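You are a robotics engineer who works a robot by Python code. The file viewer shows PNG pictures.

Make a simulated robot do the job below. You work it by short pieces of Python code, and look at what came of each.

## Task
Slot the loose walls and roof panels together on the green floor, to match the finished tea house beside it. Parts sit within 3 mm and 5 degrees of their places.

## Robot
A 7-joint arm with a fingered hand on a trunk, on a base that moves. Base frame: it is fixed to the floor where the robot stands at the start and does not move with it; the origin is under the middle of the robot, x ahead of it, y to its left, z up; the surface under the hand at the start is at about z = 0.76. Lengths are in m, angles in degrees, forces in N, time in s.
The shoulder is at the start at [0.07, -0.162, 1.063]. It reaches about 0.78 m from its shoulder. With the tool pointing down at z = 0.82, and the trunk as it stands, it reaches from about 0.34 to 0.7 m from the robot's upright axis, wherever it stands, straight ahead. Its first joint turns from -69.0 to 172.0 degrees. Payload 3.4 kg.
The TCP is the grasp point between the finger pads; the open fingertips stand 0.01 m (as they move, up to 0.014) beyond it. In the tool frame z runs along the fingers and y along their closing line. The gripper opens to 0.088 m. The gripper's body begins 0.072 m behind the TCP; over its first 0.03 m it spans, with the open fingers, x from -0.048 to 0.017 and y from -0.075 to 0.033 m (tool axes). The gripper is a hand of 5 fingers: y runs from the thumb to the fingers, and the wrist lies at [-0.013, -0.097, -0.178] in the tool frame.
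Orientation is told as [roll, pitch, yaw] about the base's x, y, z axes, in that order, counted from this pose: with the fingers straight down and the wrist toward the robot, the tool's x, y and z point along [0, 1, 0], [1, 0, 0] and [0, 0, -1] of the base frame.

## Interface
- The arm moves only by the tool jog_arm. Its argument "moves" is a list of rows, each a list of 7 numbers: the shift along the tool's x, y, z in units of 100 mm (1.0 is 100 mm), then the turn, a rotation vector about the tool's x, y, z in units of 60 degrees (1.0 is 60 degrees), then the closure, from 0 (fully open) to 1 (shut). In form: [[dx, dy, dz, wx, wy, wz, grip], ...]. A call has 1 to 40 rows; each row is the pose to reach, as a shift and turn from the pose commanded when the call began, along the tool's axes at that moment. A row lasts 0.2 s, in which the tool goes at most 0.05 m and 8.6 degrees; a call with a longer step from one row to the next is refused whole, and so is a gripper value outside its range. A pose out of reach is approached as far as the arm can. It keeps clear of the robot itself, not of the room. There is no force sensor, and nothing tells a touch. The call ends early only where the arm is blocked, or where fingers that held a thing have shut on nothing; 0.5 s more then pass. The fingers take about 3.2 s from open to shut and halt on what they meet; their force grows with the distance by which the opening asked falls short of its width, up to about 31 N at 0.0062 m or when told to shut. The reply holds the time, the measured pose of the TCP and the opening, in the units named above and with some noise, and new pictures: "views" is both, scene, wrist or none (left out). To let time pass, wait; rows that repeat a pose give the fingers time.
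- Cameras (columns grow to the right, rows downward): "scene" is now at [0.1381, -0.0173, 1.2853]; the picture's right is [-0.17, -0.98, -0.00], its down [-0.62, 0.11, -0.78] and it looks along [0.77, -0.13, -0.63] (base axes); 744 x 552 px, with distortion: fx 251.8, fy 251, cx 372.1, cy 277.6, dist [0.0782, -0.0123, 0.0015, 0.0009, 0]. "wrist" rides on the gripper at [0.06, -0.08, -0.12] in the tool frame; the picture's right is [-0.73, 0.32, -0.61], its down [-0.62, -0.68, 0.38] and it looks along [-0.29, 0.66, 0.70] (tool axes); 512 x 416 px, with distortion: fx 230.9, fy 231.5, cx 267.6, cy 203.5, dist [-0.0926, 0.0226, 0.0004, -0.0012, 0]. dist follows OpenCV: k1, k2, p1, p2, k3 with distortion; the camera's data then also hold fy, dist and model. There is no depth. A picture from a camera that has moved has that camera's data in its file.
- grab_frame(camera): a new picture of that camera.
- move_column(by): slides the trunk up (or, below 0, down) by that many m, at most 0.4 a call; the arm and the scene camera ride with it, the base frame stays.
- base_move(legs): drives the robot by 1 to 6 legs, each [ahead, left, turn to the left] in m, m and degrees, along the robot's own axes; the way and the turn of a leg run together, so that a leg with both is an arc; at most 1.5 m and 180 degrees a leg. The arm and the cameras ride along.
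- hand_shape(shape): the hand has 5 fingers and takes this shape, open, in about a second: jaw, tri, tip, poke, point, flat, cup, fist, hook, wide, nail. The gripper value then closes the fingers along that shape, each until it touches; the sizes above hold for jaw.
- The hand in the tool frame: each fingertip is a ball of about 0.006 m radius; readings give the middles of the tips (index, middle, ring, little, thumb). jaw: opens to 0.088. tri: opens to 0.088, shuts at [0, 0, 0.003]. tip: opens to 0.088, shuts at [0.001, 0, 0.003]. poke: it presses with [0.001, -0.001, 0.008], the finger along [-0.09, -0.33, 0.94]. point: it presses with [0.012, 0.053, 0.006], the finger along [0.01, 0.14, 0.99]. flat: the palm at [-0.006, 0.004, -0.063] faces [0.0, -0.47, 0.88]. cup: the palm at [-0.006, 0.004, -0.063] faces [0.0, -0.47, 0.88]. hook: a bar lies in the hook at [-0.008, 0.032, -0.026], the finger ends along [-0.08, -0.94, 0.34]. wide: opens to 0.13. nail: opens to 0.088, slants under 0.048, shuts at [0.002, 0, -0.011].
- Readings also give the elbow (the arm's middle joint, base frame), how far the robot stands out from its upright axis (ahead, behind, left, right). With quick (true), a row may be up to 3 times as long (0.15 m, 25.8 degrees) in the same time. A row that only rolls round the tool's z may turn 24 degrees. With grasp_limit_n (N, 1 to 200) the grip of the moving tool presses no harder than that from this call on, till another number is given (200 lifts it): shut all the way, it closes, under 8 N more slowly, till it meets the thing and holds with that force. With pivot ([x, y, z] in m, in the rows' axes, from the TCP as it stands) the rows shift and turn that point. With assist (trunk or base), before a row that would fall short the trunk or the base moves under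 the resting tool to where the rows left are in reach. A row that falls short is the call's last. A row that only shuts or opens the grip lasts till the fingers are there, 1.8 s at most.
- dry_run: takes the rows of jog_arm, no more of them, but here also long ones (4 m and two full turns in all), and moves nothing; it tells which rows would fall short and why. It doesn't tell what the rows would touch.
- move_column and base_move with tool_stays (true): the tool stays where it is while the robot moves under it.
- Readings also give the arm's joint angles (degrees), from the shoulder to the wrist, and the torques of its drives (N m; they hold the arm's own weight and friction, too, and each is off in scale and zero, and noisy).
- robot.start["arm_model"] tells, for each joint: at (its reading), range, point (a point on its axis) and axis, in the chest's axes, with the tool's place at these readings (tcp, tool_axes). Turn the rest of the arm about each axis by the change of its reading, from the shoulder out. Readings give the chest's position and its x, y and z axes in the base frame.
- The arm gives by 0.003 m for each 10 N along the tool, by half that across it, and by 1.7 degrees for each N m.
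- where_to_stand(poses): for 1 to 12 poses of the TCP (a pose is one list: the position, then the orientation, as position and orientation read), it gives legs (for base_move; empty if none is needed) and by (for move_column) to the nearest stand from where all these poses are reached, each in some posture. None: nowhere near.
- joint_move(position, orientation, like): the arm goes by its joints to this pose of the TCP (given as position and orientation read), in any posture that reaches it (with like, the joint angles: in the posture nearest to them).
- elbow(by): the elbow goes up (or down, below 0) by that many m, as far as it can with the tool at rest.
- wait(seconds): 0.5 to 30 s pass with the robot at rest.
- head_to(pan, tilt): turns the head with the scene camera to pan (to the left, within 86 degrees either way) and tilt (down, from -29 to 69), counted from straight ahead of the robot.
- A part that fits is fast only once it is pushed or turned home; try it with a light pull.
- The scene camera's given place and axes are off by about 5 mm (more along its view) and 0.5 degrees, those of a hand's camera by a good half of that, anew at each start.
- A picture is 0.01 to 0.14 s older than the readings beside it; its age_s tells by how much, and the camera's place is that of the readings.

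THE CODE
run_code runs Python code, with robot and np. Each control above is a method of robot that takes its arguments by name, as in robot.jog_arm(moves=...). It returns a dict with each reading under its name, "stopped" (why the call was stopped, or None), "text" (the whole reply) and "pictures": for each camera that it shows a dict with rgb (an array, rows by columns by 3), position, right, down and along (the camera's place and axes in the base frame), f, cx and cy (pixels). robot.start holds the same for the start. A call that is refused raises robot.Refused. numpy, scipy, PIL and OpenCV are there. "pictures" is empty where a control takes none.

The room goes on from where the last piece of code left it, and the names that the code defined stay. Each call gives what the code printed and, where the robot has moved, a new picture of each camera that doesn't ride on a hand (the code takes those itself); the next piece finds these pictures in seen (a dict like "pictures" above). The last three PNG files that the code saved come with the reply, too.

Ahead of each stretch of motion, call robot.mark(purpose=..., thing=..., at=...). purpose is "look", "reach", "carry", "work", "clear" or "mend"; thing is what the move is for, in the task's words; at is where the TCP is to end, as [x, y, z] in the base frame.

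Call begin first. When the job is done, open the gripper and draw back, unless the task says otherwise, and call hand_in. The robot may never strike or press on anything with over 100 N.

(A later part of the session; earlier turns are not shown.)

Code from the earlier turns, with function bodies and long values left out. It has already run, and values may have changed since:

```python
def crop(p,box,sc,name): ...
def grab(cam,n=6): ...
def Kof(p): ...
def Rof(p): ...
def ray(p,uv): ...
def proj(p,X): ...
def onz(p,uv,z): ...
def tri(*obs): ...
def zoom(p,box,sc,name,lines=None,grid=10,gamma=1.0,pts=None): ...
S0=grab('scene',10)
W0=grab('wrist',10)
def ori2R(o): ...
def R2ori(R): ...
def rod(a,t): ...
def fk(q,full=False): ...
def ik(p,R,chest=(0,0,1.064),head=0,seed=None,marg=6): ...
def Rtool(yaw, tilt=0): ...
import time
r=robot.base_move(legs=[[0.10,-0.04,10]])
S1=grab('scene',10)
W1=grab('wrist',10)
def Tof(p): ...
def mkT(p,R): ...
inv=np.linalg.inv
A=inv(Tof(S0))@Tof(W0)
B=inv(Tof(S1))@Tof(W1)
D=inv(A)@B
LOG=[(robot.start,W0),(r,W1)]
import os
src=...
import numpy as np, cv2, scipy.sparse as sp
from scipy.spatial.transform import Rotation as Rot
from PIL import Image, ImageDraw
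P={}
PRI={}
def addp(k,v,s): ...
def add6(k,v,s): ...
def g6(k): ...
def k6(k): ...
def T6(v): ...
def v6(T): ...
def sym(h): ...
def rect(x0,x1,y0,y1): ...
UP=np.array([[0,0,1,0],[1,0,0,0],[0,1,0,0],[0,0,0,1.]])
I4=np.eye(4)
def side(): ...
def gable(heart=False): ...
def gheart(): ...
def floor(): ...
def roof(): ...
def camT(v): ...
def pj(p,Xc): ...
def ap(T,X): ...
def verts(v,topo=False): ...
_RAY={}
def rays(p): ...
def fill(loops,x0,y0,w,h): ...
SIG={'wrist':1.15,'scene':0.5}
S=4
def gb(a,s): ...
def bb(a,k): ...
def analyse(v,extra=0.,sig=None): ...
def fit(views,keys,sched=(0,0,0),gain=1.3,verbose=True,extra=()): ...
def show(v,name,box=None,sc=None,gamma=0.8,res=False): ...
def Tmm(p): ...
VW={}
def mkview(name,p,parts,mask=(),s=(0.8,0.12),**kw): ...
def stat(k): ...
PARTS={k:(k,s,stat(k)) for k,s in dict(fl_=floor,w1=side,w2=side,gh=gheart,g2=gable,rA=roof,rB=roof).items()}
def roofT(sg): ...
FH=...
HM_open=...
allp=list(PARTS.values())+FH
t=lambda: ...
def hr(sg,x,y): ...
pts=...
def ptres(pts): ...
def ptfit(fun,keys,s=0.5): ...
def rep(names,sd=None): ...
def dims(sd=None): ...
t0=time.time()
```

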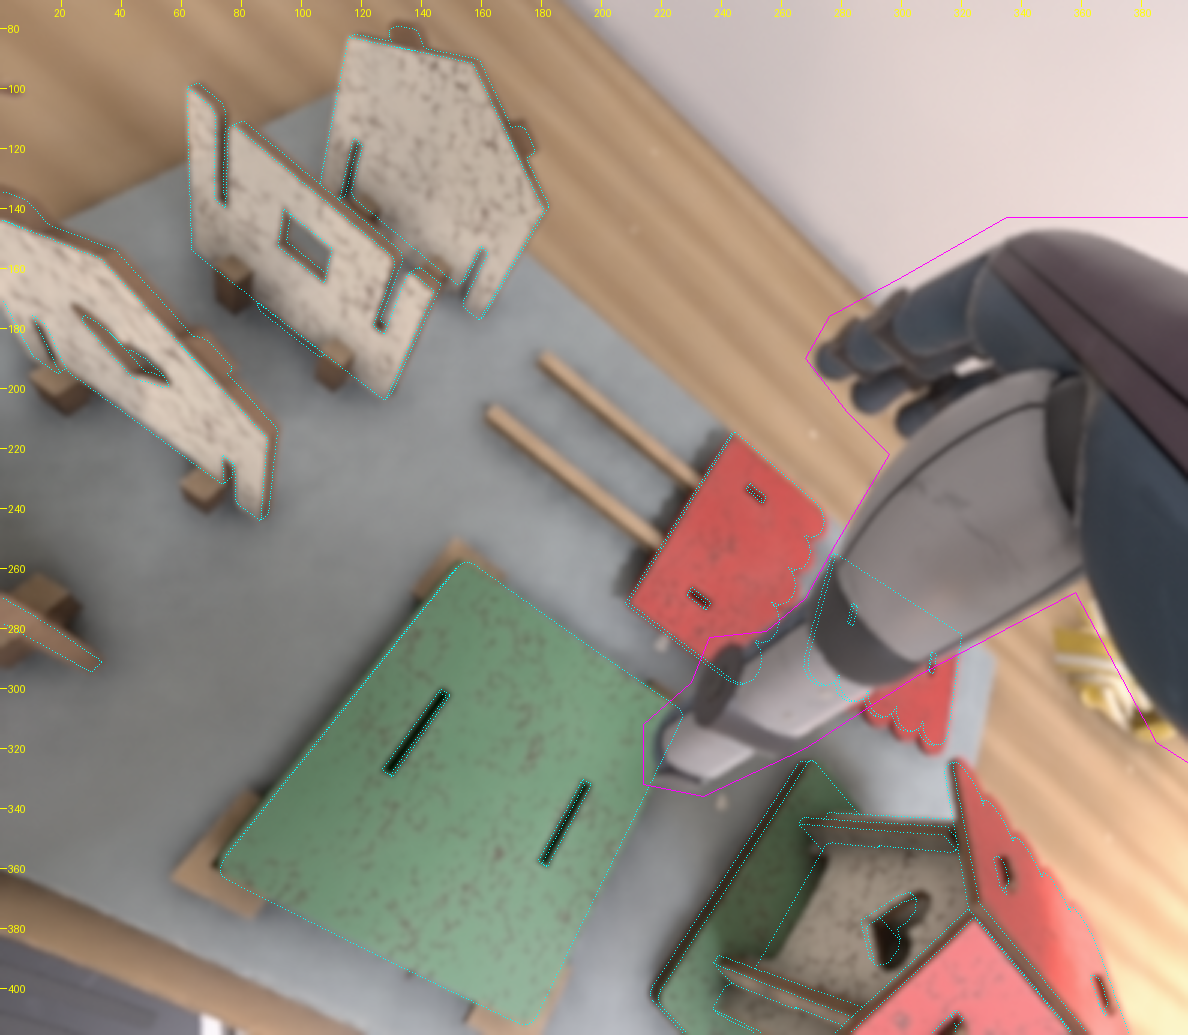

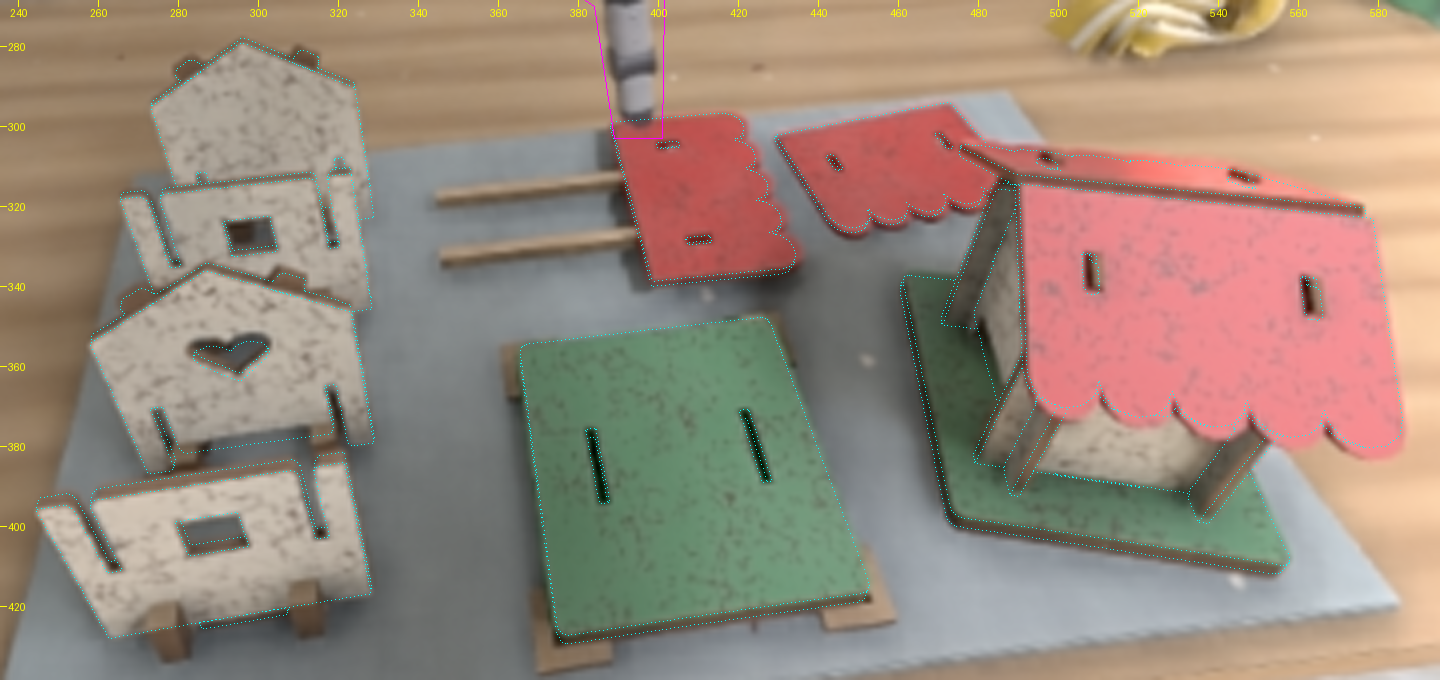

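```python
addp('hb',24,6);addp('gth',9.5,3);addp('Wr',98,6);addp('td',9,3);addp('tf',11,3);addp('h0',76,6);addp('gtl',15,3)
addp('mat',759,5);addp('bu',30,3);addp('bw',12,3);addp('bd',10,3);addp('bh',26,5);addp('bg',2.7,0.5);addp('bhg',18,6);addp('bug',30,4)
def blocks(hk,uk):
    def f():
        u=P[uk];w=P['bw']/2;a=P['bg'];b=a+P['bd']
        return [([rect(x0,x1,s*u-w,s*u+w)],0,P[hk],I4,'f') for s in(1,-1) for x0,x1 in((a,b),(-b,-a))]
    return f
BL=[]
for k in('w1','gh','w2','g2'):
    g=g6(k);add6('b'+k,[g[0],g[1],0,0,0,g[5]],[3,3,.01,.01,.01,1])
    BL.append(('b'+k,blocks(*(('bh','bu') if k[0]=='w' else('bhg','bug'))),(lambda v,k=k:T6(g6('b'+k)+[0,0,P['mat'],0,0,0]))))
for v in VW.values(): v['parts']=allp+BL
t0=time.time()
sd=fit(list(VW.values()),list(P),sched=(1.5,1.5,1,1,0,0,0,0));print(time.time()-t0)
rep(['scene','wrist','fl_','w1','gh','w2','g2','rA','rB','fh','S0','W0','S1','W1'],sd);dims(sd)
show(VW['W1'],'a.png',box=(0,70,200,300),sc=5);show(VW['W1'],'b.png',sc=3,res=True);show(VW['S1'],'c.png',sc=4,res=True)
for n in('W1','S1'): print([(s,round(analyse(VW[n],sig=s)['rms'],2)) for s in(0.3,0.45,0.6,0.8,1.0,1.2,1.4)])
```

```text
1.5 [9.3, 9.8, 8.2, 9.6] max step Wf 3.5
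1.5 [7.9, 7.3, 7.0, 8.2] max step bh 2.58
1 [8.6, 8.0, 7.0, 8.2] max step bhg 2.55
1 [8.3, 7.7, 6.9, 8.0] max step bhg 1.63
0 [9.1, 8.9, 6.8, 7.8] max step gch 1.02
0 [8.8, 8.5, 6.6, 7.5] max step td 0.54
0 [8.8, 8.4, 6.6, 7.5] max step td 0.42
0 [8.7, 8.4, 6.6, 7.4] max step bg2.5 0.43
20.84255027770996
scene [-0.04 -2.67  1.29  0.09  0.33  0.02] [1.77 1.77 2.65 0.11 0.17 0.16]
wrist [-0.49 -0.37  5.59  0.   -0.04 -0.11] [1.64 1.41 1.92 0.15 0.12 0.16]
fl_ [530.87 -97.92 774.3    0.11   0.05   7.51] [1.43 1.49 2.16 0.09 0.09 0.21]
w1 [461.98 113.95 768.05  -0.08  -0.08   7.55] [1.26 1.19 2.16 0.11 0.1  0.2 ]
gh [542.54 124.46 758.98  -0.02  -0.02   7.59] [1.23 1.19 2.19 0.1  0.1  0.2 ]
w2 [623.8  135.11 768.27  -0.08  -0.16   7.57] [1.31 1.26 2.2  0.14 0.13 0.22]
g2 [704.32 145.82 758.91   0.03  -0.02   7.64] [1.51 1.39 2.25 0.12 0.19 0.24]
rA [708.81 -85.83 773.1   -0.01   0.01 187.34] [1.68 1.63 2.26 0.17 0.13 0.25]
rB [ 799.71 -268.88  757.38    0.2     0.    104.43] [2.23 2.35 2.34 0.16 0.14 0.27]
fh [ 566.72 -318.9   774.32    0.13    0.01  -97.44] [1.93 2.26 2.19 0.07 0.07 0.2 ]
S0 [-0.03  0.36 -0.81 -0.02 -0.01  0.01] [0.63 0.6  0.6  0.09 0.09 0.08]
W0 [ 0.02  0.42 -0.03 -0.03 -0.   -0.03] [0.59 0.61 0.59 0.08 0.08 0.08]
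S1 [ 0.03 -0.47  0.83  0.03  0.03 -0.01] [0.62 0.6  0.59 0.09 0.09 0.08]
W1 [-0.07 -0.45  0.32  0.03 -0.01  0.01] [0.59 0.6  0.58 0.08 0.08 0.08]
t=5.44(0.06), gs=42.77(0.20), sw=6.15(0.09), Hs=117.56(0.62), sc=2.08(0.36), sch=4.61(0.71), Ls=118.88(0.55), hs=58.72(0.40), tw=43.41(1.75), tc=1.42(0.99), tch=2.95(1.00), td=13.98(0.75), ww=25.86(0.18), wv0=61.34(0.36), wv1=90.81(0.51), ss=42.87(0.20), gw=5.54(0.16), Wg=118.67(0.55), pitch=35.03(0.07), Ha=159.26(0.76), gc=2.14(0.99), gc2=1.80(0.93), gch=2.42(1.54), hb=26.28(0.28), hg=58.22(0.47), hw=20.30(0.13), hh=33.65(0.34), h0=77.13(0.45), gtl=16.20(0.34), gth=9.95(0.15), gtc=1.39(0.47), gtch=1.58(0.91), gtd=36.41(0.42), gtsk=0.05(0.05), Lf=154.09(0.72), Wf=154.10(0.72), fr=7.07(0.33), fl=40.71(0.34), fw=5.30(0.12), tf=14.65(0.18), Lr=143.04(0.67), Wr=99.27(0.47), rs=13.91(0.30), rw=7.03(0.26), rl=16.13(0.38), rd=37.16(0.27), tr=5.76(0.09), rgap=0.52(0.13), rup=0.20(0.16), mat=759.13(2.21), bu=30.58(0.18), bw=16.46(0.26), bd=11.68(0.18), bh=35.04(0.47), bg=2.69(0.20), bhg=24.53(0.63), bug=30.82(0.25)
[(0.3, 11.1), (0.45, 9.4), (0.6, 7.49), (0.8, 6.69), (1.0, 6.92), (1.2, 7.66), (1.4, 8.64)]
[(0.3, 9.85), (0.45, 8.72), (0.6, 8.18), (0.8, 9.21), (1.0, 10.68), (1.2, 12.16), (1.4, 13.49)]
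at 2 s; pictures: a.png, b.png, c.png
```

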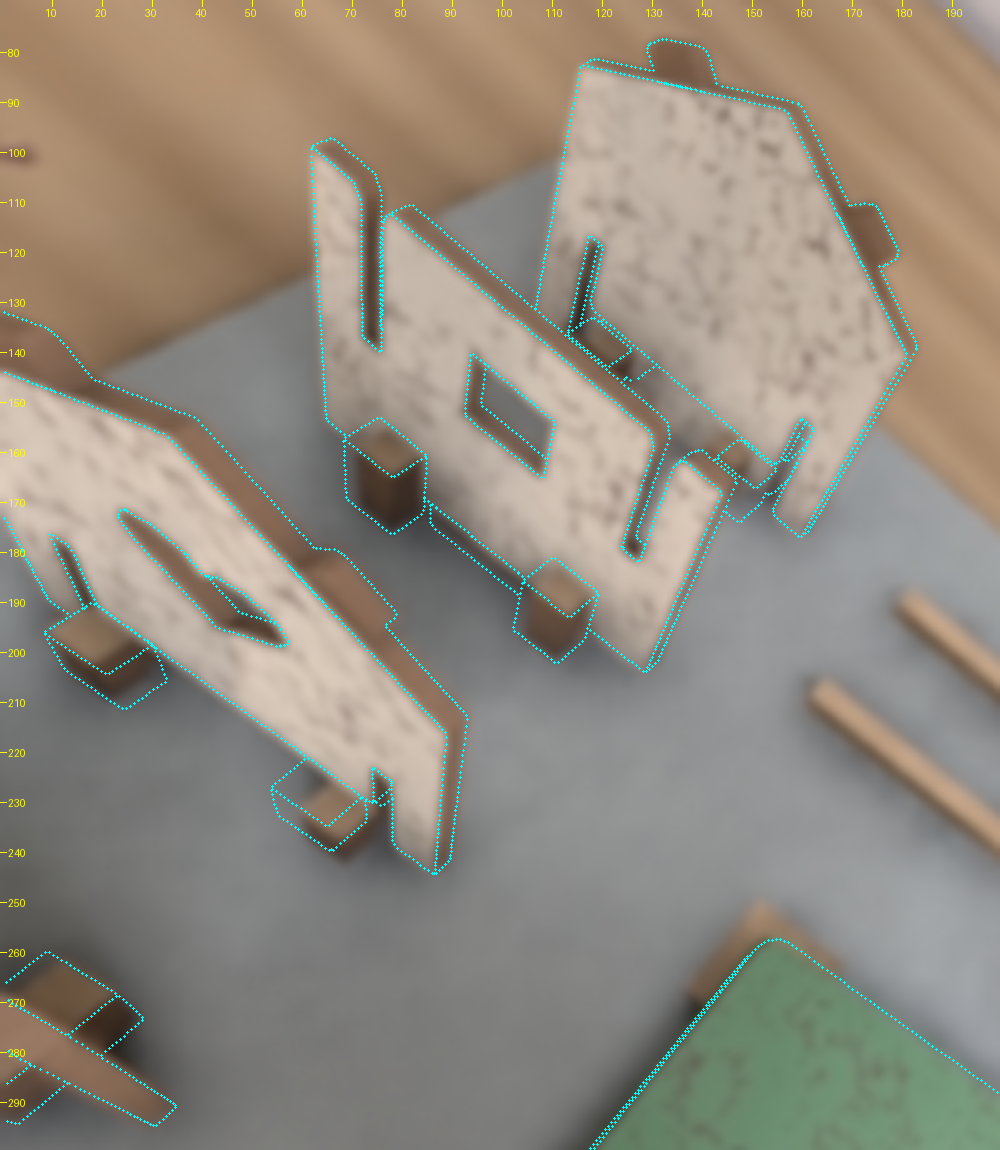

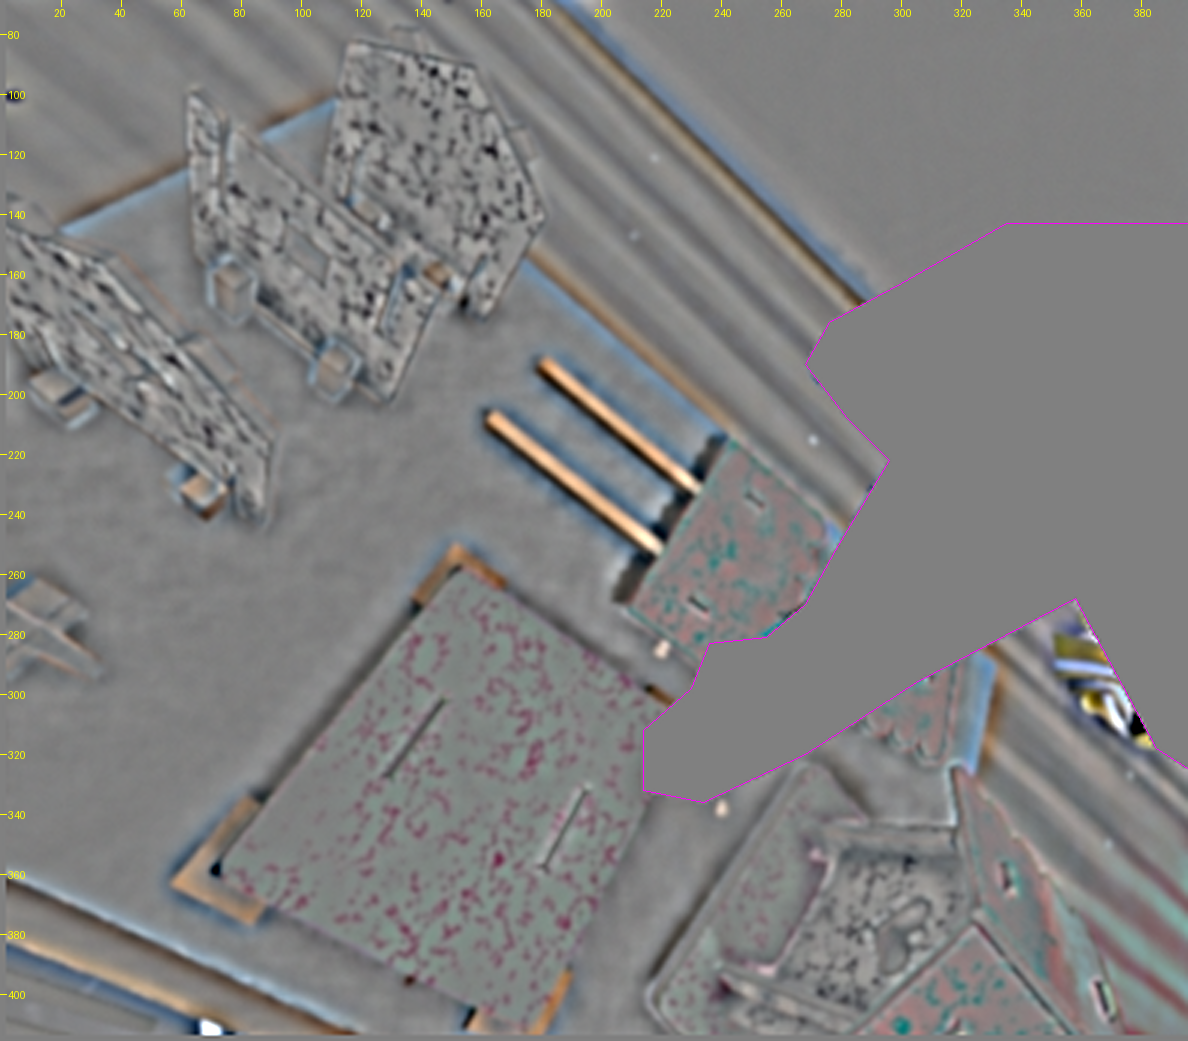

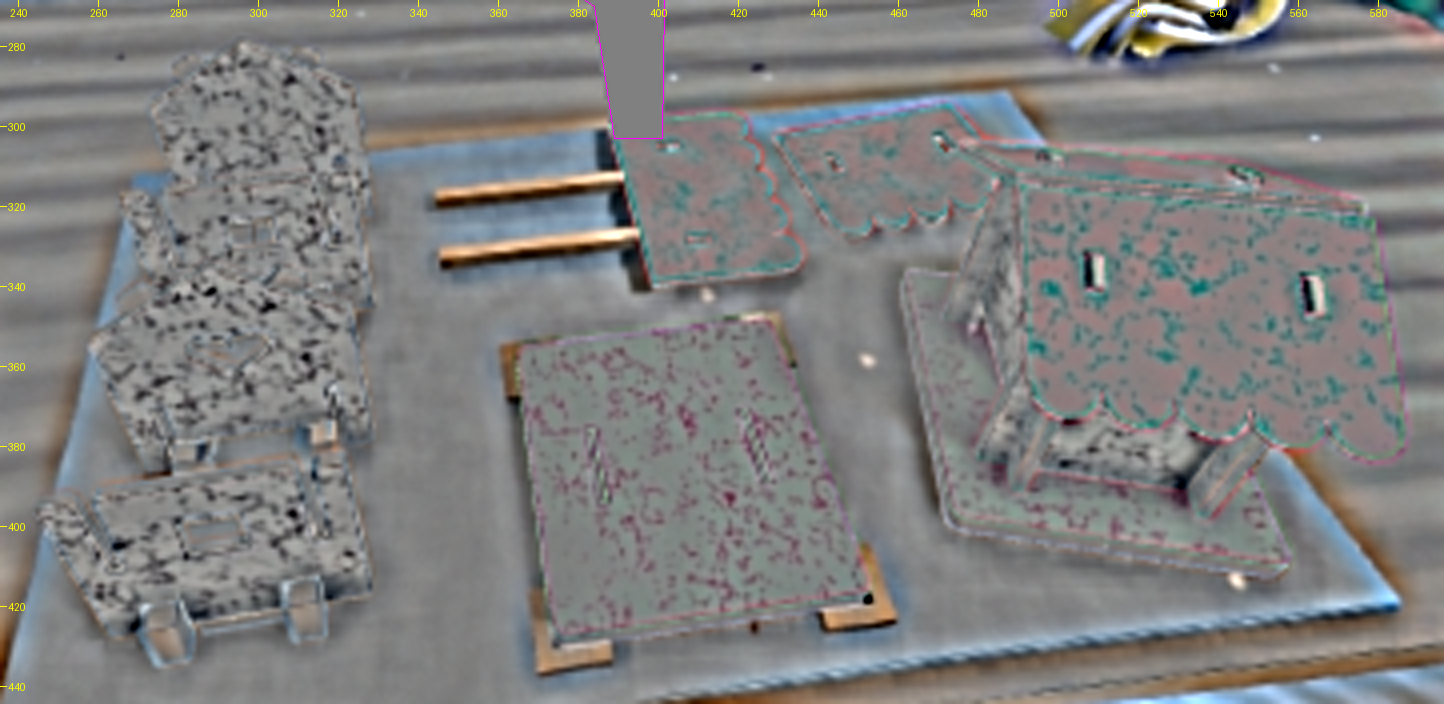

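```python
SIG.update(wrist=0.85,scene=0.57)
addp('bw',12,1);addp('bd',10,1);addp('bug',34,3);addp('bh',33,3);addp('td',9,0.5);P['t']=4.8;P['tr']=4.8;addp('tw',40,1)
def onmat(): return np.array([P['gh.2']-P['mat'],P['g2.2']-P['mat'],P['rB.2']-P['mat'],P['w1.2']-P['td']-P['mat'],P['w2.2']-P['td']-P['mat']])/0.2
sd=fit(list(VW.values()),list(P),sched=(0.5,0,0,0,0,0,0,0),extra=[onmat])
rep(['scene','wrist','fl_','w1','gh','w2','g2','rA','rB','fh'],sd);dims(sd)
show(VW['W1'],'a.png',box=(0,70,200,300),sc=5)
```

```text
0.5 [9.2, 9.1, 7.1, 8.4] max step bh 1.78
0 [8.8, 8.3, 6.0, 6.9] max step gch 1.31
0 [8.7, 8.2, 5.8, 6.6] max step bgh.1 0.46
0 [8.7, 8.2, 5.8, 6.5] max step bgh.1 0.33
0 [8.7, 8.1, 5.7, 6.5] max step gtch 0.25
0 [8.7, 8.1, 5.7, 6.4] max step bg2.1 0.21
0 [8.7, 8.1, 5.7, 6.4] max step gtch 0.23
0 [8.7, 8.1, 5.7, 6.4] max step gtch 0.19
scene [-0.77 -2.63  1.7   0.08  0.3  -0.07] [1.75 1.72 2.64 0.1  0.17 0.15]
wrist [-1.07 -0.81  5.49  0.02 -0.05 -0.17] [1.63 1.4  1.91 0.14 0.11 0.15]
fl_ [530.64 -97.11 774.78   0.11   0.04   7.57] [1.41 1.48 2.13 0.08 0.08 0.2 ]
w1 [461.59 114.32 768.39  -0.16   0.01   7.6 ] [1.25 1.18 2.15 0.1  0.08 0.2 ]
gh [542.13 125.   759.15  -0.05   0.04   7.63] [1.22 1.18 2.16 0.08 0.08 0.2 ]
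w2 [623.32 135.79 768.41  -0.11  -0.11   7.61] [1.3  1.25 2.16 0.11 0.1  0.21]
g2 [704.2  146.78 759.06   0.05  -0.17   7.78] [1.49 1.37 2.17 0.1  0.14 0.22]
rA [709.25 -85.28 772.79   0.     0.01 187.46] [1.64 1.61 2.19 0.16 0.12 0.23]
rB [ 798.6  -267.04  759.01    0.12   -0.02  104.54] [2.16 2.31 2.17 0.15 0.13 0.25]
fh [ 566.68 -317.58  775.18    0.13   -0.03  -97.39] [1.9  2.24 2.14 0.06 0.06 0.19]
t=5.61(0.05), gs=42.73(0.20), sw=6.18(0.08), Hs=117.30(0.59), sc=2.17(0.28), sch=4.51(0.61), Ls=118.75(0.54), hs=58.55(0.36), tw=40.56(0.93), tc=1.28(0.99), tch=2.89(1.00), td=9.37(0.27), ww=25.80(0.16), wv0=61.29(0.34), wv1=90.62(0.48), ss=42.84(0.20), gw=5.70(0.12), Wg=118.50(0.54), pitch=35.08(0.06), Ha=159.01(0.73), gc=2.24(0.98), gc2=1.90(0.75), gch=4.17(1.46), hb=26.32(0.23), hg=58.22(0.40), hw=20.27(0.12), hh=33.64(0.28), h0=76.99(0.40), gtl=16.16(0.29), gth=9.89(0.13), gtc=1.20(0.47), gtch=1.77(0.76), gtd=36.40(0.37), gtsk=0.04(0.05), Lf=153.74(0.71), Wf=153.86(0.71), fr=7.01(0.29), fl=40.56(0.27), fw=5.31(0.09), tf=14.70(0.16), Lr=142.86(0.66), Wr=99.00(0.46), rs=13.72(0.28), rw=6.85(0.22), rl=16.28(0.33), rd=36.90(0.25), tr=5.39(0.07), rgap=0.65(0.10), rup=0.48(0.12), mat=759.06(2.16), bu=30.56(0.17), bw=13.64(0.19), bd=11.63(0.14), bh=34.99(0.37), bg=2.65(0.15), bhg=26.11(0.40), bug=35.11(0.19)
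at 2 s; pictures: a.png
```

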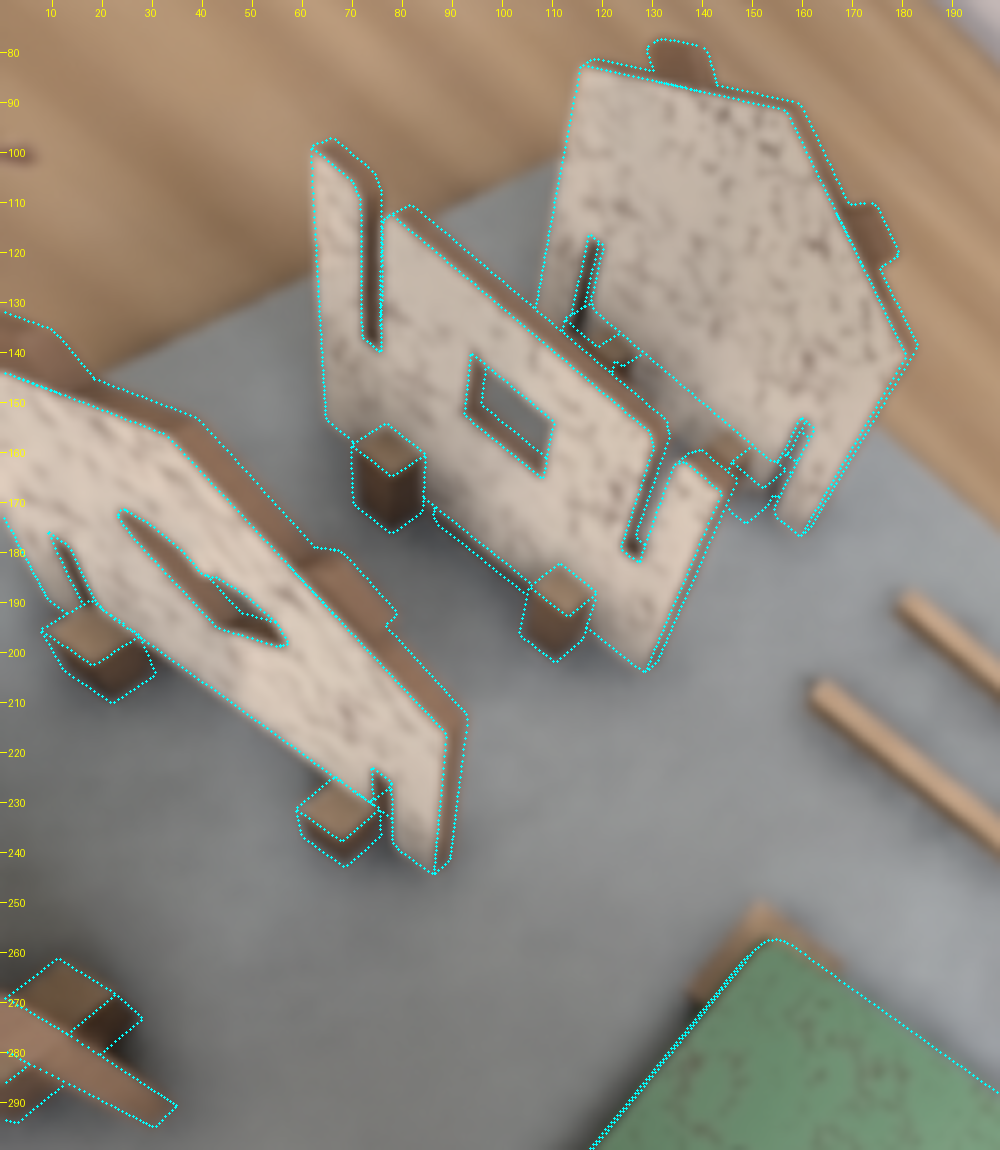

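```python
def Tread(rr): return mkT(np.array(rr['position'])*1000,ori2R(rr['orientation']))
def TTC():
    Ts=[inv(Tread(rr))@Tmm(w) for rr,w in LOG]
    return mkT(np.mean([T[:3,3] for T in Ts],0),Rot.from_matrix([T[:3,:3] for T in Ts]).mean().as_matrix())
TC=TTC()
def toolT(v): # tool pose from a fitted wrist view
    return camT(v)@inv(T6(g6('wrist')))@inv(TC)
ST=dict(cur=Tmm(W1)@inv(TC),grip=0.0,n=1,r=r)
def rowof(cur,T,g):
    D=inv(cur)@T;return [float(x) for x in np.r_[D[:3,3]/100,Rot.from_matrix(D[:3,:3]).as_rotvec(degrees=True)/60,g]]
def lerp(A,B,s):
    return mkT(A[:3,3]*(1-s)+B[:3,3]*s,A[:3,:3]@Rot.from_rotvec(s*Rot.from_matrix(A[:3,:3].T@B[:3,:3]).as_rotvec()).as_matrix())
def line(A,B,step=35,ang=7):
    n=max(1,int(np.ceil(max(np.linalg.norm(B[:3,3]-A[:3,3])/step,np.degrees(Rot.from_matrix(A[:3,:3].T@B[:3,:3]).magnitude())/ang)-1e-6)))
    return [lerp(A,B,(i+1)/n) for i in range(n)]
def curve(Ts,step=35,ang=7,rad=0.35):
    # polyline with rounded corners, resampled evenly
    D=[Ts[0]];last=Ts[0]
    for i in range(1,len(Ts)-1):
        a=lerp(Ts[i],Ts[i-1],rad);b=lerp(Ts[i],Ts[i+1],rad)
        D+=[lerp(last,a,s) for s in np.linspace(0,1,21)[1:]]+[lerp(lerp(a,Ts[i],s),lerp(Ts[i],b,s),s) for s in np.linspace(0,1,31)[1:]];last=b
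    D+=[lerp(last,Ts[-1],s) for s in np.linspace(0,1,21)[1:]]
    c=np.r_[0,np.cumsum([max(np.linalg.norm(b[:3,3]-a[:3,3])/step,np.degrees(Rot.from_matrix(a[:3,:3].T@b[:3,:3]).magnitude())/ang,1e-9) for a,b in zip(D,D[1:])])]
    n=int(np.ceil(c[-1]));out=[]
    for s in np.linspace(0,c[-1],n+1)[1:]:
        i=min(np.searchsorted(c,s),len(c)-1);out.append(lerp(D[i-1],D[i],(s-c[i-1])/(c[i]-c[i-1])))
    return out
def brief(r):
    print('stopped',r['stopped'],'| pos',r['position'],r['orientation'],'gap',r['finger_gap'],'\n q',r['joint angles'],'tau',r['joint torques'],'chest',r['chest position'],'\n tips',r['fingertips'])
def after(r,n=6):
    ST['r']=r;brief(r);ST['n']+=1
    ST['W']=grab('wrist',n);ST['S']=grab('scene',n);LOG.append((r,{k:ST['W'][k] for k in('position','right','down','along')}))
    PICS[ST['n']]=(ST['W'],ST['S'],r);ST['cur']=Tmm(ST['W'])@inv(TC);print('view',ST['n'],'tool',np.round(ST['cur'][:3,3],1),np.round(R2ori(ST['cur'][:3,:3]),2))
PICS={}
def rows_for(Ts,g=None):
    g0=ST['grip'];n=len(Ts)
    gs=[g0]*n if g is None else (list(g) if np.ndim(g) else list(np.linspace(g0,g,n+1)[1:]))
    return [rowof(ST['cur'],T,x) for T,x in zip(Ts,gs)]
def run(Ts,g=None,**kw):
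    rows=rows_for(Ts,g);r=robot.jog_arm(moves=rows,**kw);ST['grip']=rows[-1][6];ST['aim']=Ts[-1];after(r);return r
def dry(Ts,g=None): print(robot.dry_run(moves=rows_for(Ts,g))['text'])
def up(T,d): 
    T=T.copy();T[2,3]+=d;return T
def mark(pu,th,T): robot.mark(purpose=pu,thing=th,at=[round(float(x)/1000,4) for x in T[:3,3]])
g=g6('w1');G1=mkT([g[0],g[1],g[2]+P['Hs']-12],Rtool(g[5]))
Ts=curve([ST['cur'],up(G1,90),up(G1,32)])
dry(Ts,0.6)
mark('reach','first side wall',G1)
run(Ts,0.6)
zoom(ST['W'],(0,0,512,416),2,'a.png',grid=20)
```

```text
every row is in reach
fingertips at the last pose, as now bent (base frame): [[0.507, 0.127, 0.904], [0.51, 0.113, 0.903], [0.512, 0.1, 0.906], [0.512, 0.086, 0.922], [0.41, 0.109, 0.905]]
stopped None | pos [0.4592, 0.1152, 0.9051] [-0.2, -0.2, 7.4] gap 0.0303 
 q [128.3, -2.1, -115.9, 125.2, 76.3, -69.6, 131.2] tau [10.23, 2.85, 3.32, -2.17, -0.39, -0.39, 0.15] chest [0.1041, -0.0316, 1.0641] 
 tips [[0.0054, 0.0168, 0.0018], [-0.0085, 0.022, 0.0023], [-0.0232, 0.0249, 0.0002], [-0.0361, 0.0257, -0.0097], [0.0006, -0.0152, 0.0009]]
view 2 tool [458.5 115.3 906.3] [-0.15  0.    7.38]
at 4 s; pictures: scene, a.png
```

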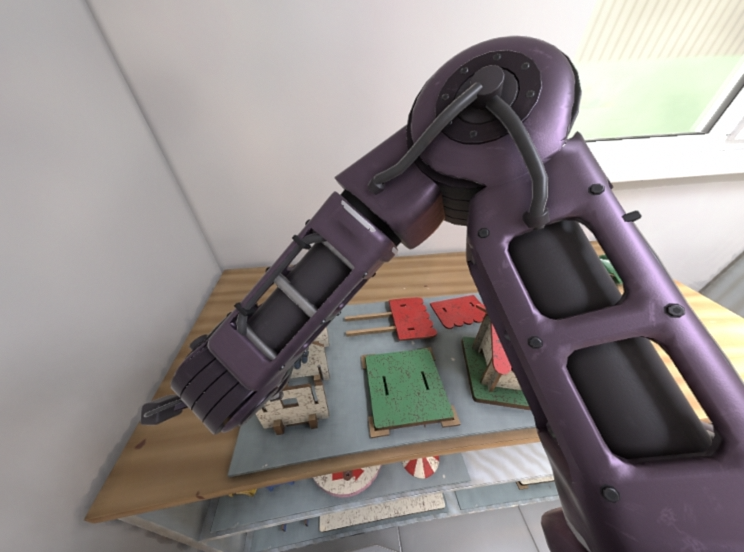

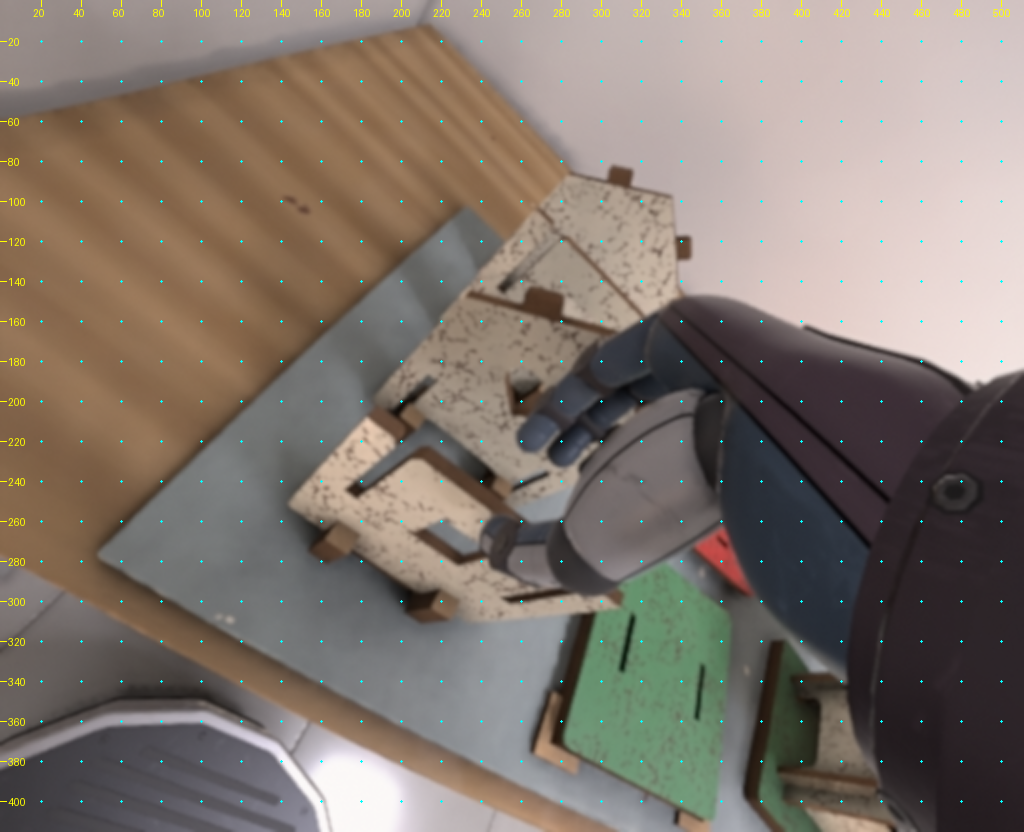

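```python
HM_30=[(255,218),(260,205),(282,180),(300,163),(335,143),(512,143),(512,416),(420,416),(420,340),(385,318),(358,266),(345,272),(308,295),(290,300),(268,298),(245,290),(237,275),(238,258),(250,254),(275,256),(282,240),(270,232),(260,227)]
def holdmask(v): return v
mkview('W2',ST['W'],allp+BL,[HM_30])
vs=list(VW.values())
fit([VW['W2']],k6('W2')+k6('wrist'),sched=(2,1.5,1,0))
sd=fit(vs,list(P),sched=(0.5,0,0,0,0,0),extra=[onmat])
rep(['scene','wrist','fl_','w1','gh','w2','g2','rA','rB','fh','S0','W0','S1','W1','W2'],sd);dims(sd)
show(VW['W2'],'a.png',box=(130,130,380,416),sc=4)
T=toolT(VW['W2']);print(T[:3,3],R2ori(T[:3,:3]))
def tipsview(v,r,name,box,sc=8,gamma=0.6):
    T=inv(T6(g6('wrist')))@inv(TC);X=ap(T,np.array(r['fingertips'])*1000);u=pj(v['p'],X)
    zoom(v['p'],box,sc,name,gamma=gamma);im=Image.open(name);d=ImageDraw.Draw(im)
    for a,x in zip(u,X):
        c=(a-box[:2]+.5)*sc;rr=6*231/x[2]*sc;d.ellipse([c[0]-rr,c[1]-rr,c[0]+rr,c[1]+rr],outline=(255,255,0))
    im.save(name)
tipsview(VW['W2'],ST['r'],'b.png',(220,180,320,300))
tipsview(VW['W1'],r,'c.png',(200,160,330,350),6)
```

```text
2 [13.7] max step wrist.0 1.17
1.5 [13.4] max step wrist.0 1.26
1 [11.0] max step wrist.2 0.63
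0 [9.7] max step wrist.2 0.38
0.5 [8.9, 8.2, 13.7, 17.0, 7.9] max step fh.1 2.83
0 [8.7, 8.2, 9.1, 13.1, 7.1] max step rB.1 1.91
0 [8.8, 8.2, 6.3, 10.2, 6.9] max step w1.2 0.39
0 [8.7, 8.1, 5.7, 8.0, 6.8] max step scene.1 0.41
0 [8.7, 8.0, 5.7, 6.7, 6.8] max step rA.1 0.24
0 [8.7, 8.0, 5.7, 6.5, 6.8] max step gch 0.31
scene [-0.92 -2.59  5.95  0.08  0.11 -0.15] [1.57 1.7  2.18 0.1  0.15 0.13]
wrist [-2.49 -1.77  7.88  0.2  -0.22 -0.34] [1.48 1.32 1.77 0.12 0.1  0.13]
fl_ [530.91 -94.74 777.27   0.    -0.03   7.69] [1.36 1.33 1.98 0.06 0.07 0.16]
w1 [461.77 114.22 771.04  -0.14   0.05   7.67] [1.22 1.16 1.98 0.07 0.07 0.16]
gh [541.54 125.23 761.57  -0.04   0.1    7.81] [1.21 1.17 1.99 0.06 0.07 0.16]
w2 [621.82 136.11 770.96  -0.12  -0.01   7.78] [1.26 1.22 1.99 0.09 0.09 0.17]
g2 [701.64 147.15 761.59  -0.01   0.02   7.95] [1.36 1.31 2.   0.08 0.13 0.19]
rA [708.33 -82.84 774.45  -0.05   0.06 187.72] [1.5  1.45 2.03 0.16 0.11 0.21]
rB [ 796.81 -261.89  761.45    0.08   -0.1   104.84] [1.87 1.88 2.   0.15 0.13 0.23]
fh [ 567.47 -313.04  777.05    0.09    0.01  -97.2 ] [1.72 1.77 2.   0.06 0.05 0.16]
S0 [-0.11  0.11 -0.33 -0.02 -0.01  0.  ] [0.62 0.59 0.59 0.09 0.09 0.08]
W0 [ 0.58  0.18 -0.57 -0.07  0.05  0.  ] [0.55 0.52 0.52 0.07 0.07 0.07]
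S1 [ 0.07 -0.22  0.44  0.02  0.02 -0.01] [0.61 0.59 0.58 0.09 0.09 0.08]
W1 [ 0.11 -0.08 -0.82 -0.01  0.04  0.06] [0.54 0.51 0.47 0.07 0.07 0.07]
W2 [-0.95 -0.28  1.8   0.11 -0.13 -0.12] [0.66 0.56 0.52 0.07 0.07 0.07]
t=5.56(0.04), gs=42.35(0.13), sw=6.25(0.05), Hs=116.00(0.42), sc=2.14(0.19), sch=4.44(0.37), Ls=117.65(0.37), hs=58.08(0.27), tw=40.57(0.93), tc=1.27(0.98), tch=2.89(1.00), td=9.48(0.23), ww=25.58(0.12), wv0=60.75(0.25), wv1=89.66(0.35), ss=42.38(0.13), gw=5.86(0.10), Wg=117.41(0.37), pitch=35.01(0.05), Ha=157.43(0.51), gc=1.98(0.98), gc2=2.32(0.84), gch=2.72(1.04), hb=26.23(0.15), hg=58.03(0.31), hw=20.10(0.09), hh=33.21(0.23), h0=76.38(0.29), gtl=15.67(0.14), gth=10.17(0.08), gtc=1.56(0.39), gtch=1.43(0.36), gtd=36.40(0.18), gtsk=0.01(0.02), Lf=152.20(0.48), Wf=152.29(0.48), fr=6.99(0.25), fl=40.15(0.21), fw=5.18(0.07), tf=14.50(0.11), Lr=141.46(0.45), Wr=98.01(0.32), rs=13.55(0.28), rw=6.76(0.21), rl=16.72(0.27), rd=36.16(0.19), tr=5.30(0.06), rgap=0.61(0.09), rup=0.58(0.10), mat=761.55(1.99), bu=30.26(0.12), bw=13.17(0.12), bd=11.74(0.12), bh=35.04(0.29), bg=2.52(0.14), bhg=25.97(0.27), bug=34.89(0.13)
[459.6262 116.1593 904.4711] [-0.1046  0.0361  7.5822]
at 4 s; pictures: a.png, b.png, c.png
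```

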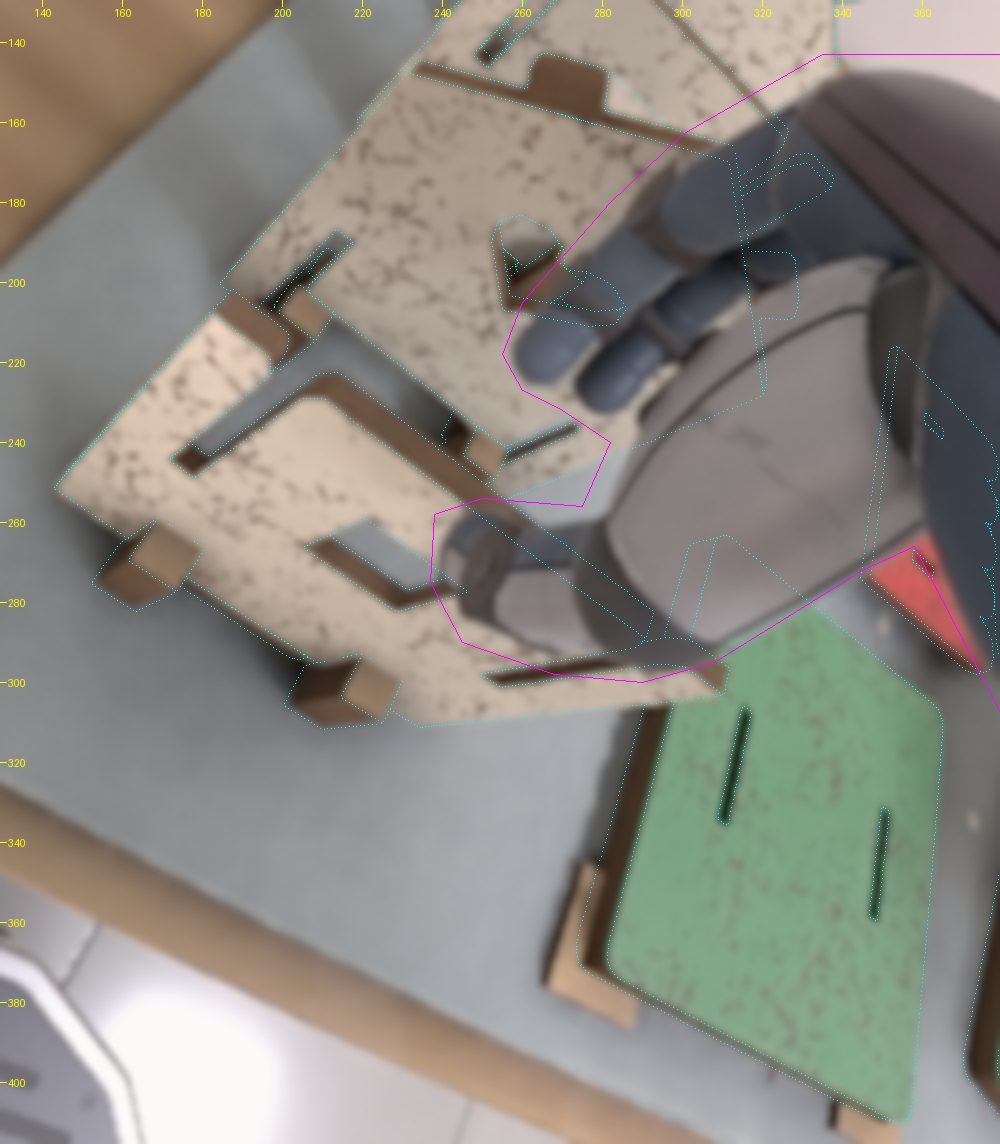

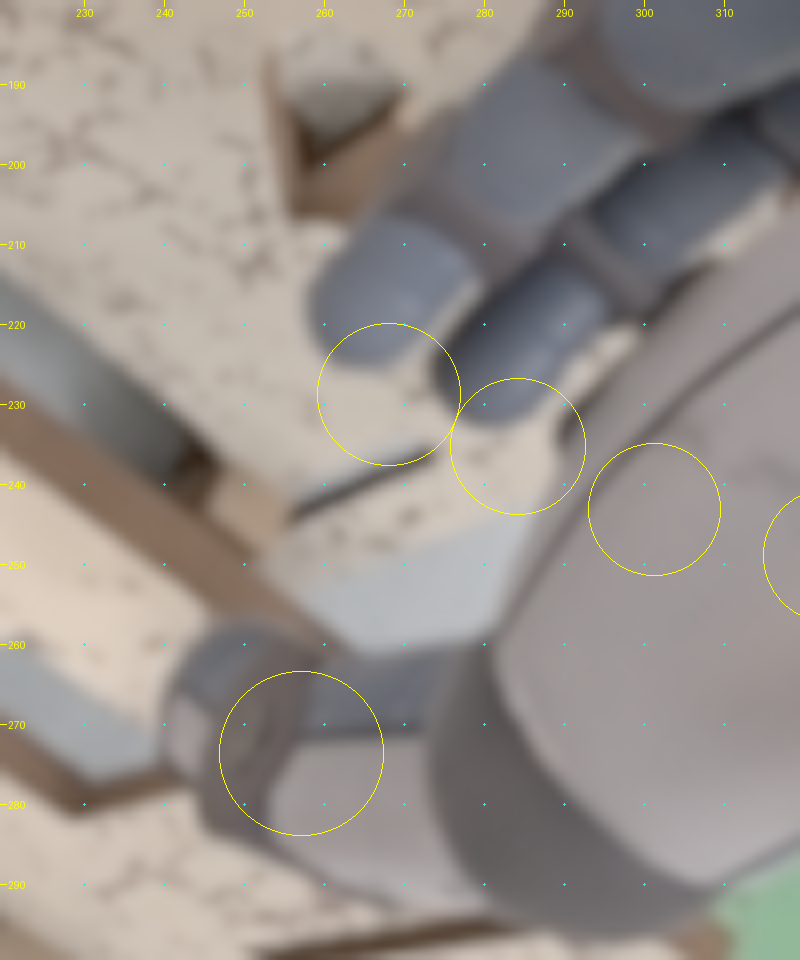

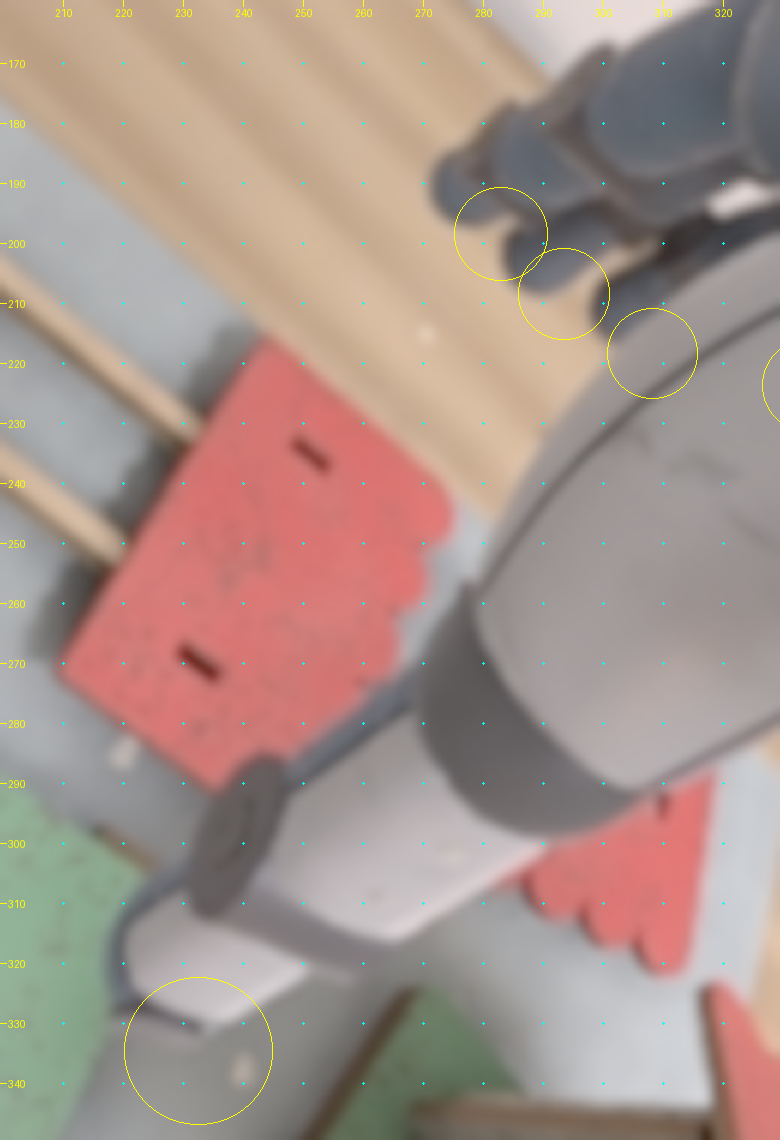

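```python
r2=ST['r'];r1=r
TIPS=[(r2['fingertips'][0],(265.3,217.8),0.7),(r2['fingertips'][1],(281,225.3),0.7),(r2['fingertips'][4],(249.5,267),1.5),
(r1['fingertips'][0],(277.5,190.5),0.7),(r1['fingertips'][1],(289.5,201.6),0.7),(r1['fingertips'][2],(304.5,210.5),1),(r1['fingertips'][4],(228,319),2)]
def tipres():
    T=inv(T6(g6('wrist')))@inv(TC)
    return np.concatenate([(pj(W0,ap(T,np.array([x])*1000))[0]-u)/s for x,u,s in TIPS])
sav=g6('wrist').copy()
for k in k6('wrist'):P[k]=0
print(tipres())
for k,x in zip(k6('wrist'),sav):P[k]=x
sd=fit(vs,list(P),sched=(0,0,0,0,0),extra=[onmat,tipres],gain=1.0)
print(tipres())
rep(['scene','wrist','fl_','w1','gh','w2','g2','rA','rB','fh','S0','W0','S1','W1','W2'],sd);dims(sd)
T=toolT(VW['W2']);print(T[:3,3],R2ori(T[:3,:3]))
```

```text
[-2.063   9.3345 -2.2243  7.5124  2.5251 -0.4391  1.232   7.3751 -1.2224  5.2344 -1.6581  4.1362  1.0213  1.8114]
0 [8.7, 8.1, 5.7, 6.5, 6.8] max step rB.1 6.93
0 [8.7, 8.1, 5.7, 6.5, 6.8] max step bg2.1 0.27
0 [8.7, 8.1, 5.7, 6.5, 6.8] max step bg2.5 0.12
0 [8.7, 8.1, 5.7, 6.5, 6.8] max step gch 0.16
0 [8.7, 8.1, 5.7, 6.5, 6.8] max step sc 0.07
[-1.7573  2.4872 -1.1022  1.447   2.204  -2.8637  2.4519  0.1165  0.4246 -1.3027 -0.0721 -0.0257 -0.0414  1.1313]
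scene [ 3.85 -1.12  1.92  0.09  0.22 -0.05] [1.21 0.88 1.59 0.1  0.14 0.13]
wrist [ 0.1   4.03  6.1   0.08 -0.14 -0.22] [0.35 0.42 1.13 0.11 0.09 0.12]
fl_ [ 527.74 -100.36  776.41    0.02   -0.03    7.54] [0.93 0.72 1.25 0.06 0.07 0.16]
w1 [458.82 109.7  770.14  -0.13   0.04   7.52] [0.82 0.66 1.27 0.07 0.06 0.15]
gh [538.99 120.55 760.73  -0.03   0.08   7.66] [0.86 0.66 1.28 0.06 0.07 0.15]
w2 [619.6  131.24 770.08  -0.12  -0.     7.62] [0.96 0.72 1.28 0.09 0.09 0.16]
g2 [699.83 142.13 760.78  -0.02   0.01   7.77] [1.12 0.83 1.3  0.08 0.13 0.18]
rA [705.75 -88.7  773.78  -0.04   0.07 187.58] [1.2  0.85 1.34 0.16 0.11 0.2 ]
rB [ 794.33 -268.85  760.62    0.08   -0.1   104.68] [1.59 1.32 1.3  0.15 0.13 0.22]
fh [ 563.92 -319.72  776.16    0.11    0.02  -97.35] [1.3  1.21 1.28 0.06 0.05 0.15]
S0 [ 0.14 -0.   -0.23 -0.02 -0.    0.  ] [0.61 0.59 0.58 0.09 0.09 0.08]
W0 [ 0.87 -0.17 -0.4  -0.03  0.03  0.01] [0.54 0.51 0.51 0.07 0.07 0.07]
S1 [ 0.01 -0.04  0.26  0.03  0.02 -0.01] [0.61 0.59 0.58 0.09 0.09 0.08]
W1 [-0.03 -0.55 -1.01  0.04  0.02  0.06] [0.53 0.5  0.47 0.07 0.07 0.07]
W2 [-1.92 -1.34  2.03  0.15 -0.16 -0.12] [0.63 0.52 0.5  0.07 0.07 0.07]
t=5.60(0.04), gs=42.53(0.13), sw=6.28(0.05), Hs=116.58(0.40), sc=2.25(0.18), sch=4.32(0.39), Ls=118.17(0.35), hs=58.42(0.26), tw=40.61(0.92), tc=1.28(0.98), tch=2.89(1.00), td=9.43(0.23), ww=25.69(0.12), wv0=61.10(0.24), wv1=90.14(0.34), ss=42.58(0.13), gw=5.87(0.10), Wg=117.94(0.35), pitch=35.00(0.05), Ha=158.10(0.48), gc=1.98(0.98), gc2=2.36(0.83), gch=2.90(0.93), hb=26.34(0.15), hg=58.28(0.31), hw=20.17(0.09), hh=33.45(0.23), h0=76.64(0.29), gtl=15.71(0.14), gth=10.20(0.08), gtc=1.51(0.42), gtch=1.44(0.37), gtd=36.54(0.18), gtsk=0.01(0.02), Lf=152.87(0.46), Wf=153.00(0.46), fr=7.01(0.25), fl=40.30(0.20), fw=5.17(0.07), tf=14.58(0.11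), Lr=142.05(0.43), Wr=98.50(0.31), rs=13.68(0.27), rw=6.77(0.21), rl=16.82(0.27), rd=36.42(0.18), tr=5.39(0.07), rgap=0.56(0.09), rup=0.54(0.10), mat=760.71(1.29), bu=30.37(0.11), bw=13.21(0.12), bd=11.96(0.17), bh=35.17(0.30), bg=2.45(0.17), bhg=25.91(0.27), bug=35.00(0.13)
[460.0345 117.6594 904.108 ] [-0.0704  0.023   7.6182]
at 4 s; pictures: none, as the robot has not moved
```

```python
for n in VW:
    for i in range(3): PRI[n+'.%d'%i]=(0,1.3)
CMD={1:Tmm(W1)@inv(TC),2:ST['aim']};ST['cmd']=ST['aim'].copy()
def run(Ts,g=None,**kw):
    rows=rows_for(Ts,g);r=robot.jog_arm(moves=rows,**kw);ST['grip']=rows[-1][6];ST['aim']=Ts[-1]
    ST['cmd']=ST['cmd']@inv(ST['cur'])@Ts[-1];after(r);CMD[ST['n']]=ST['cmd'].copy();ST['cur']=Ts[-1].copy();return r
ST['cur']=toolT(VW['W2'])
g=g6('w1');G1=mkT([g[0],g[1],g[2]+P['Hs']-12],Rtool(g[5]))
Ts=curve([ST['cur'],up(G1,18),G1],step=14)
run(Ts+[G1,G1],[0.6]*len(Ts)+[1,1],grasp_limit_n=20)
zoom(ST['W'],(100,120,400,400),4,'a.png',grid=20,gamma=0.8)
```

```text
stopped None | pos [0.4585, 0.1071, 0.8746] [-0.3, -0.2, 7.8] gap 0.0002 
 q [123.1, -2.2, -118.1, 127.0, 70.0, -71.7, 134.8] tau [10.19, 3.3, 3.27, -1.74, -0.42, -0.53, 0.21] chest [0.1042, -0.0317, 1.0621] 
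 tips [[0.0062, 0.005, 0.0033], [-0.0097, 0.0045, 0.0035], [-0.0231, 0.0041, 0.0013], [-0.0357, 0.0034, -0.0098], [-0.0002, -0.0084, 0.0029]]
view 3 tool [457.5 108.6 876.1] [-0.3  -0.01  7.75]
at 7 s; pictures: scene, a.png
```

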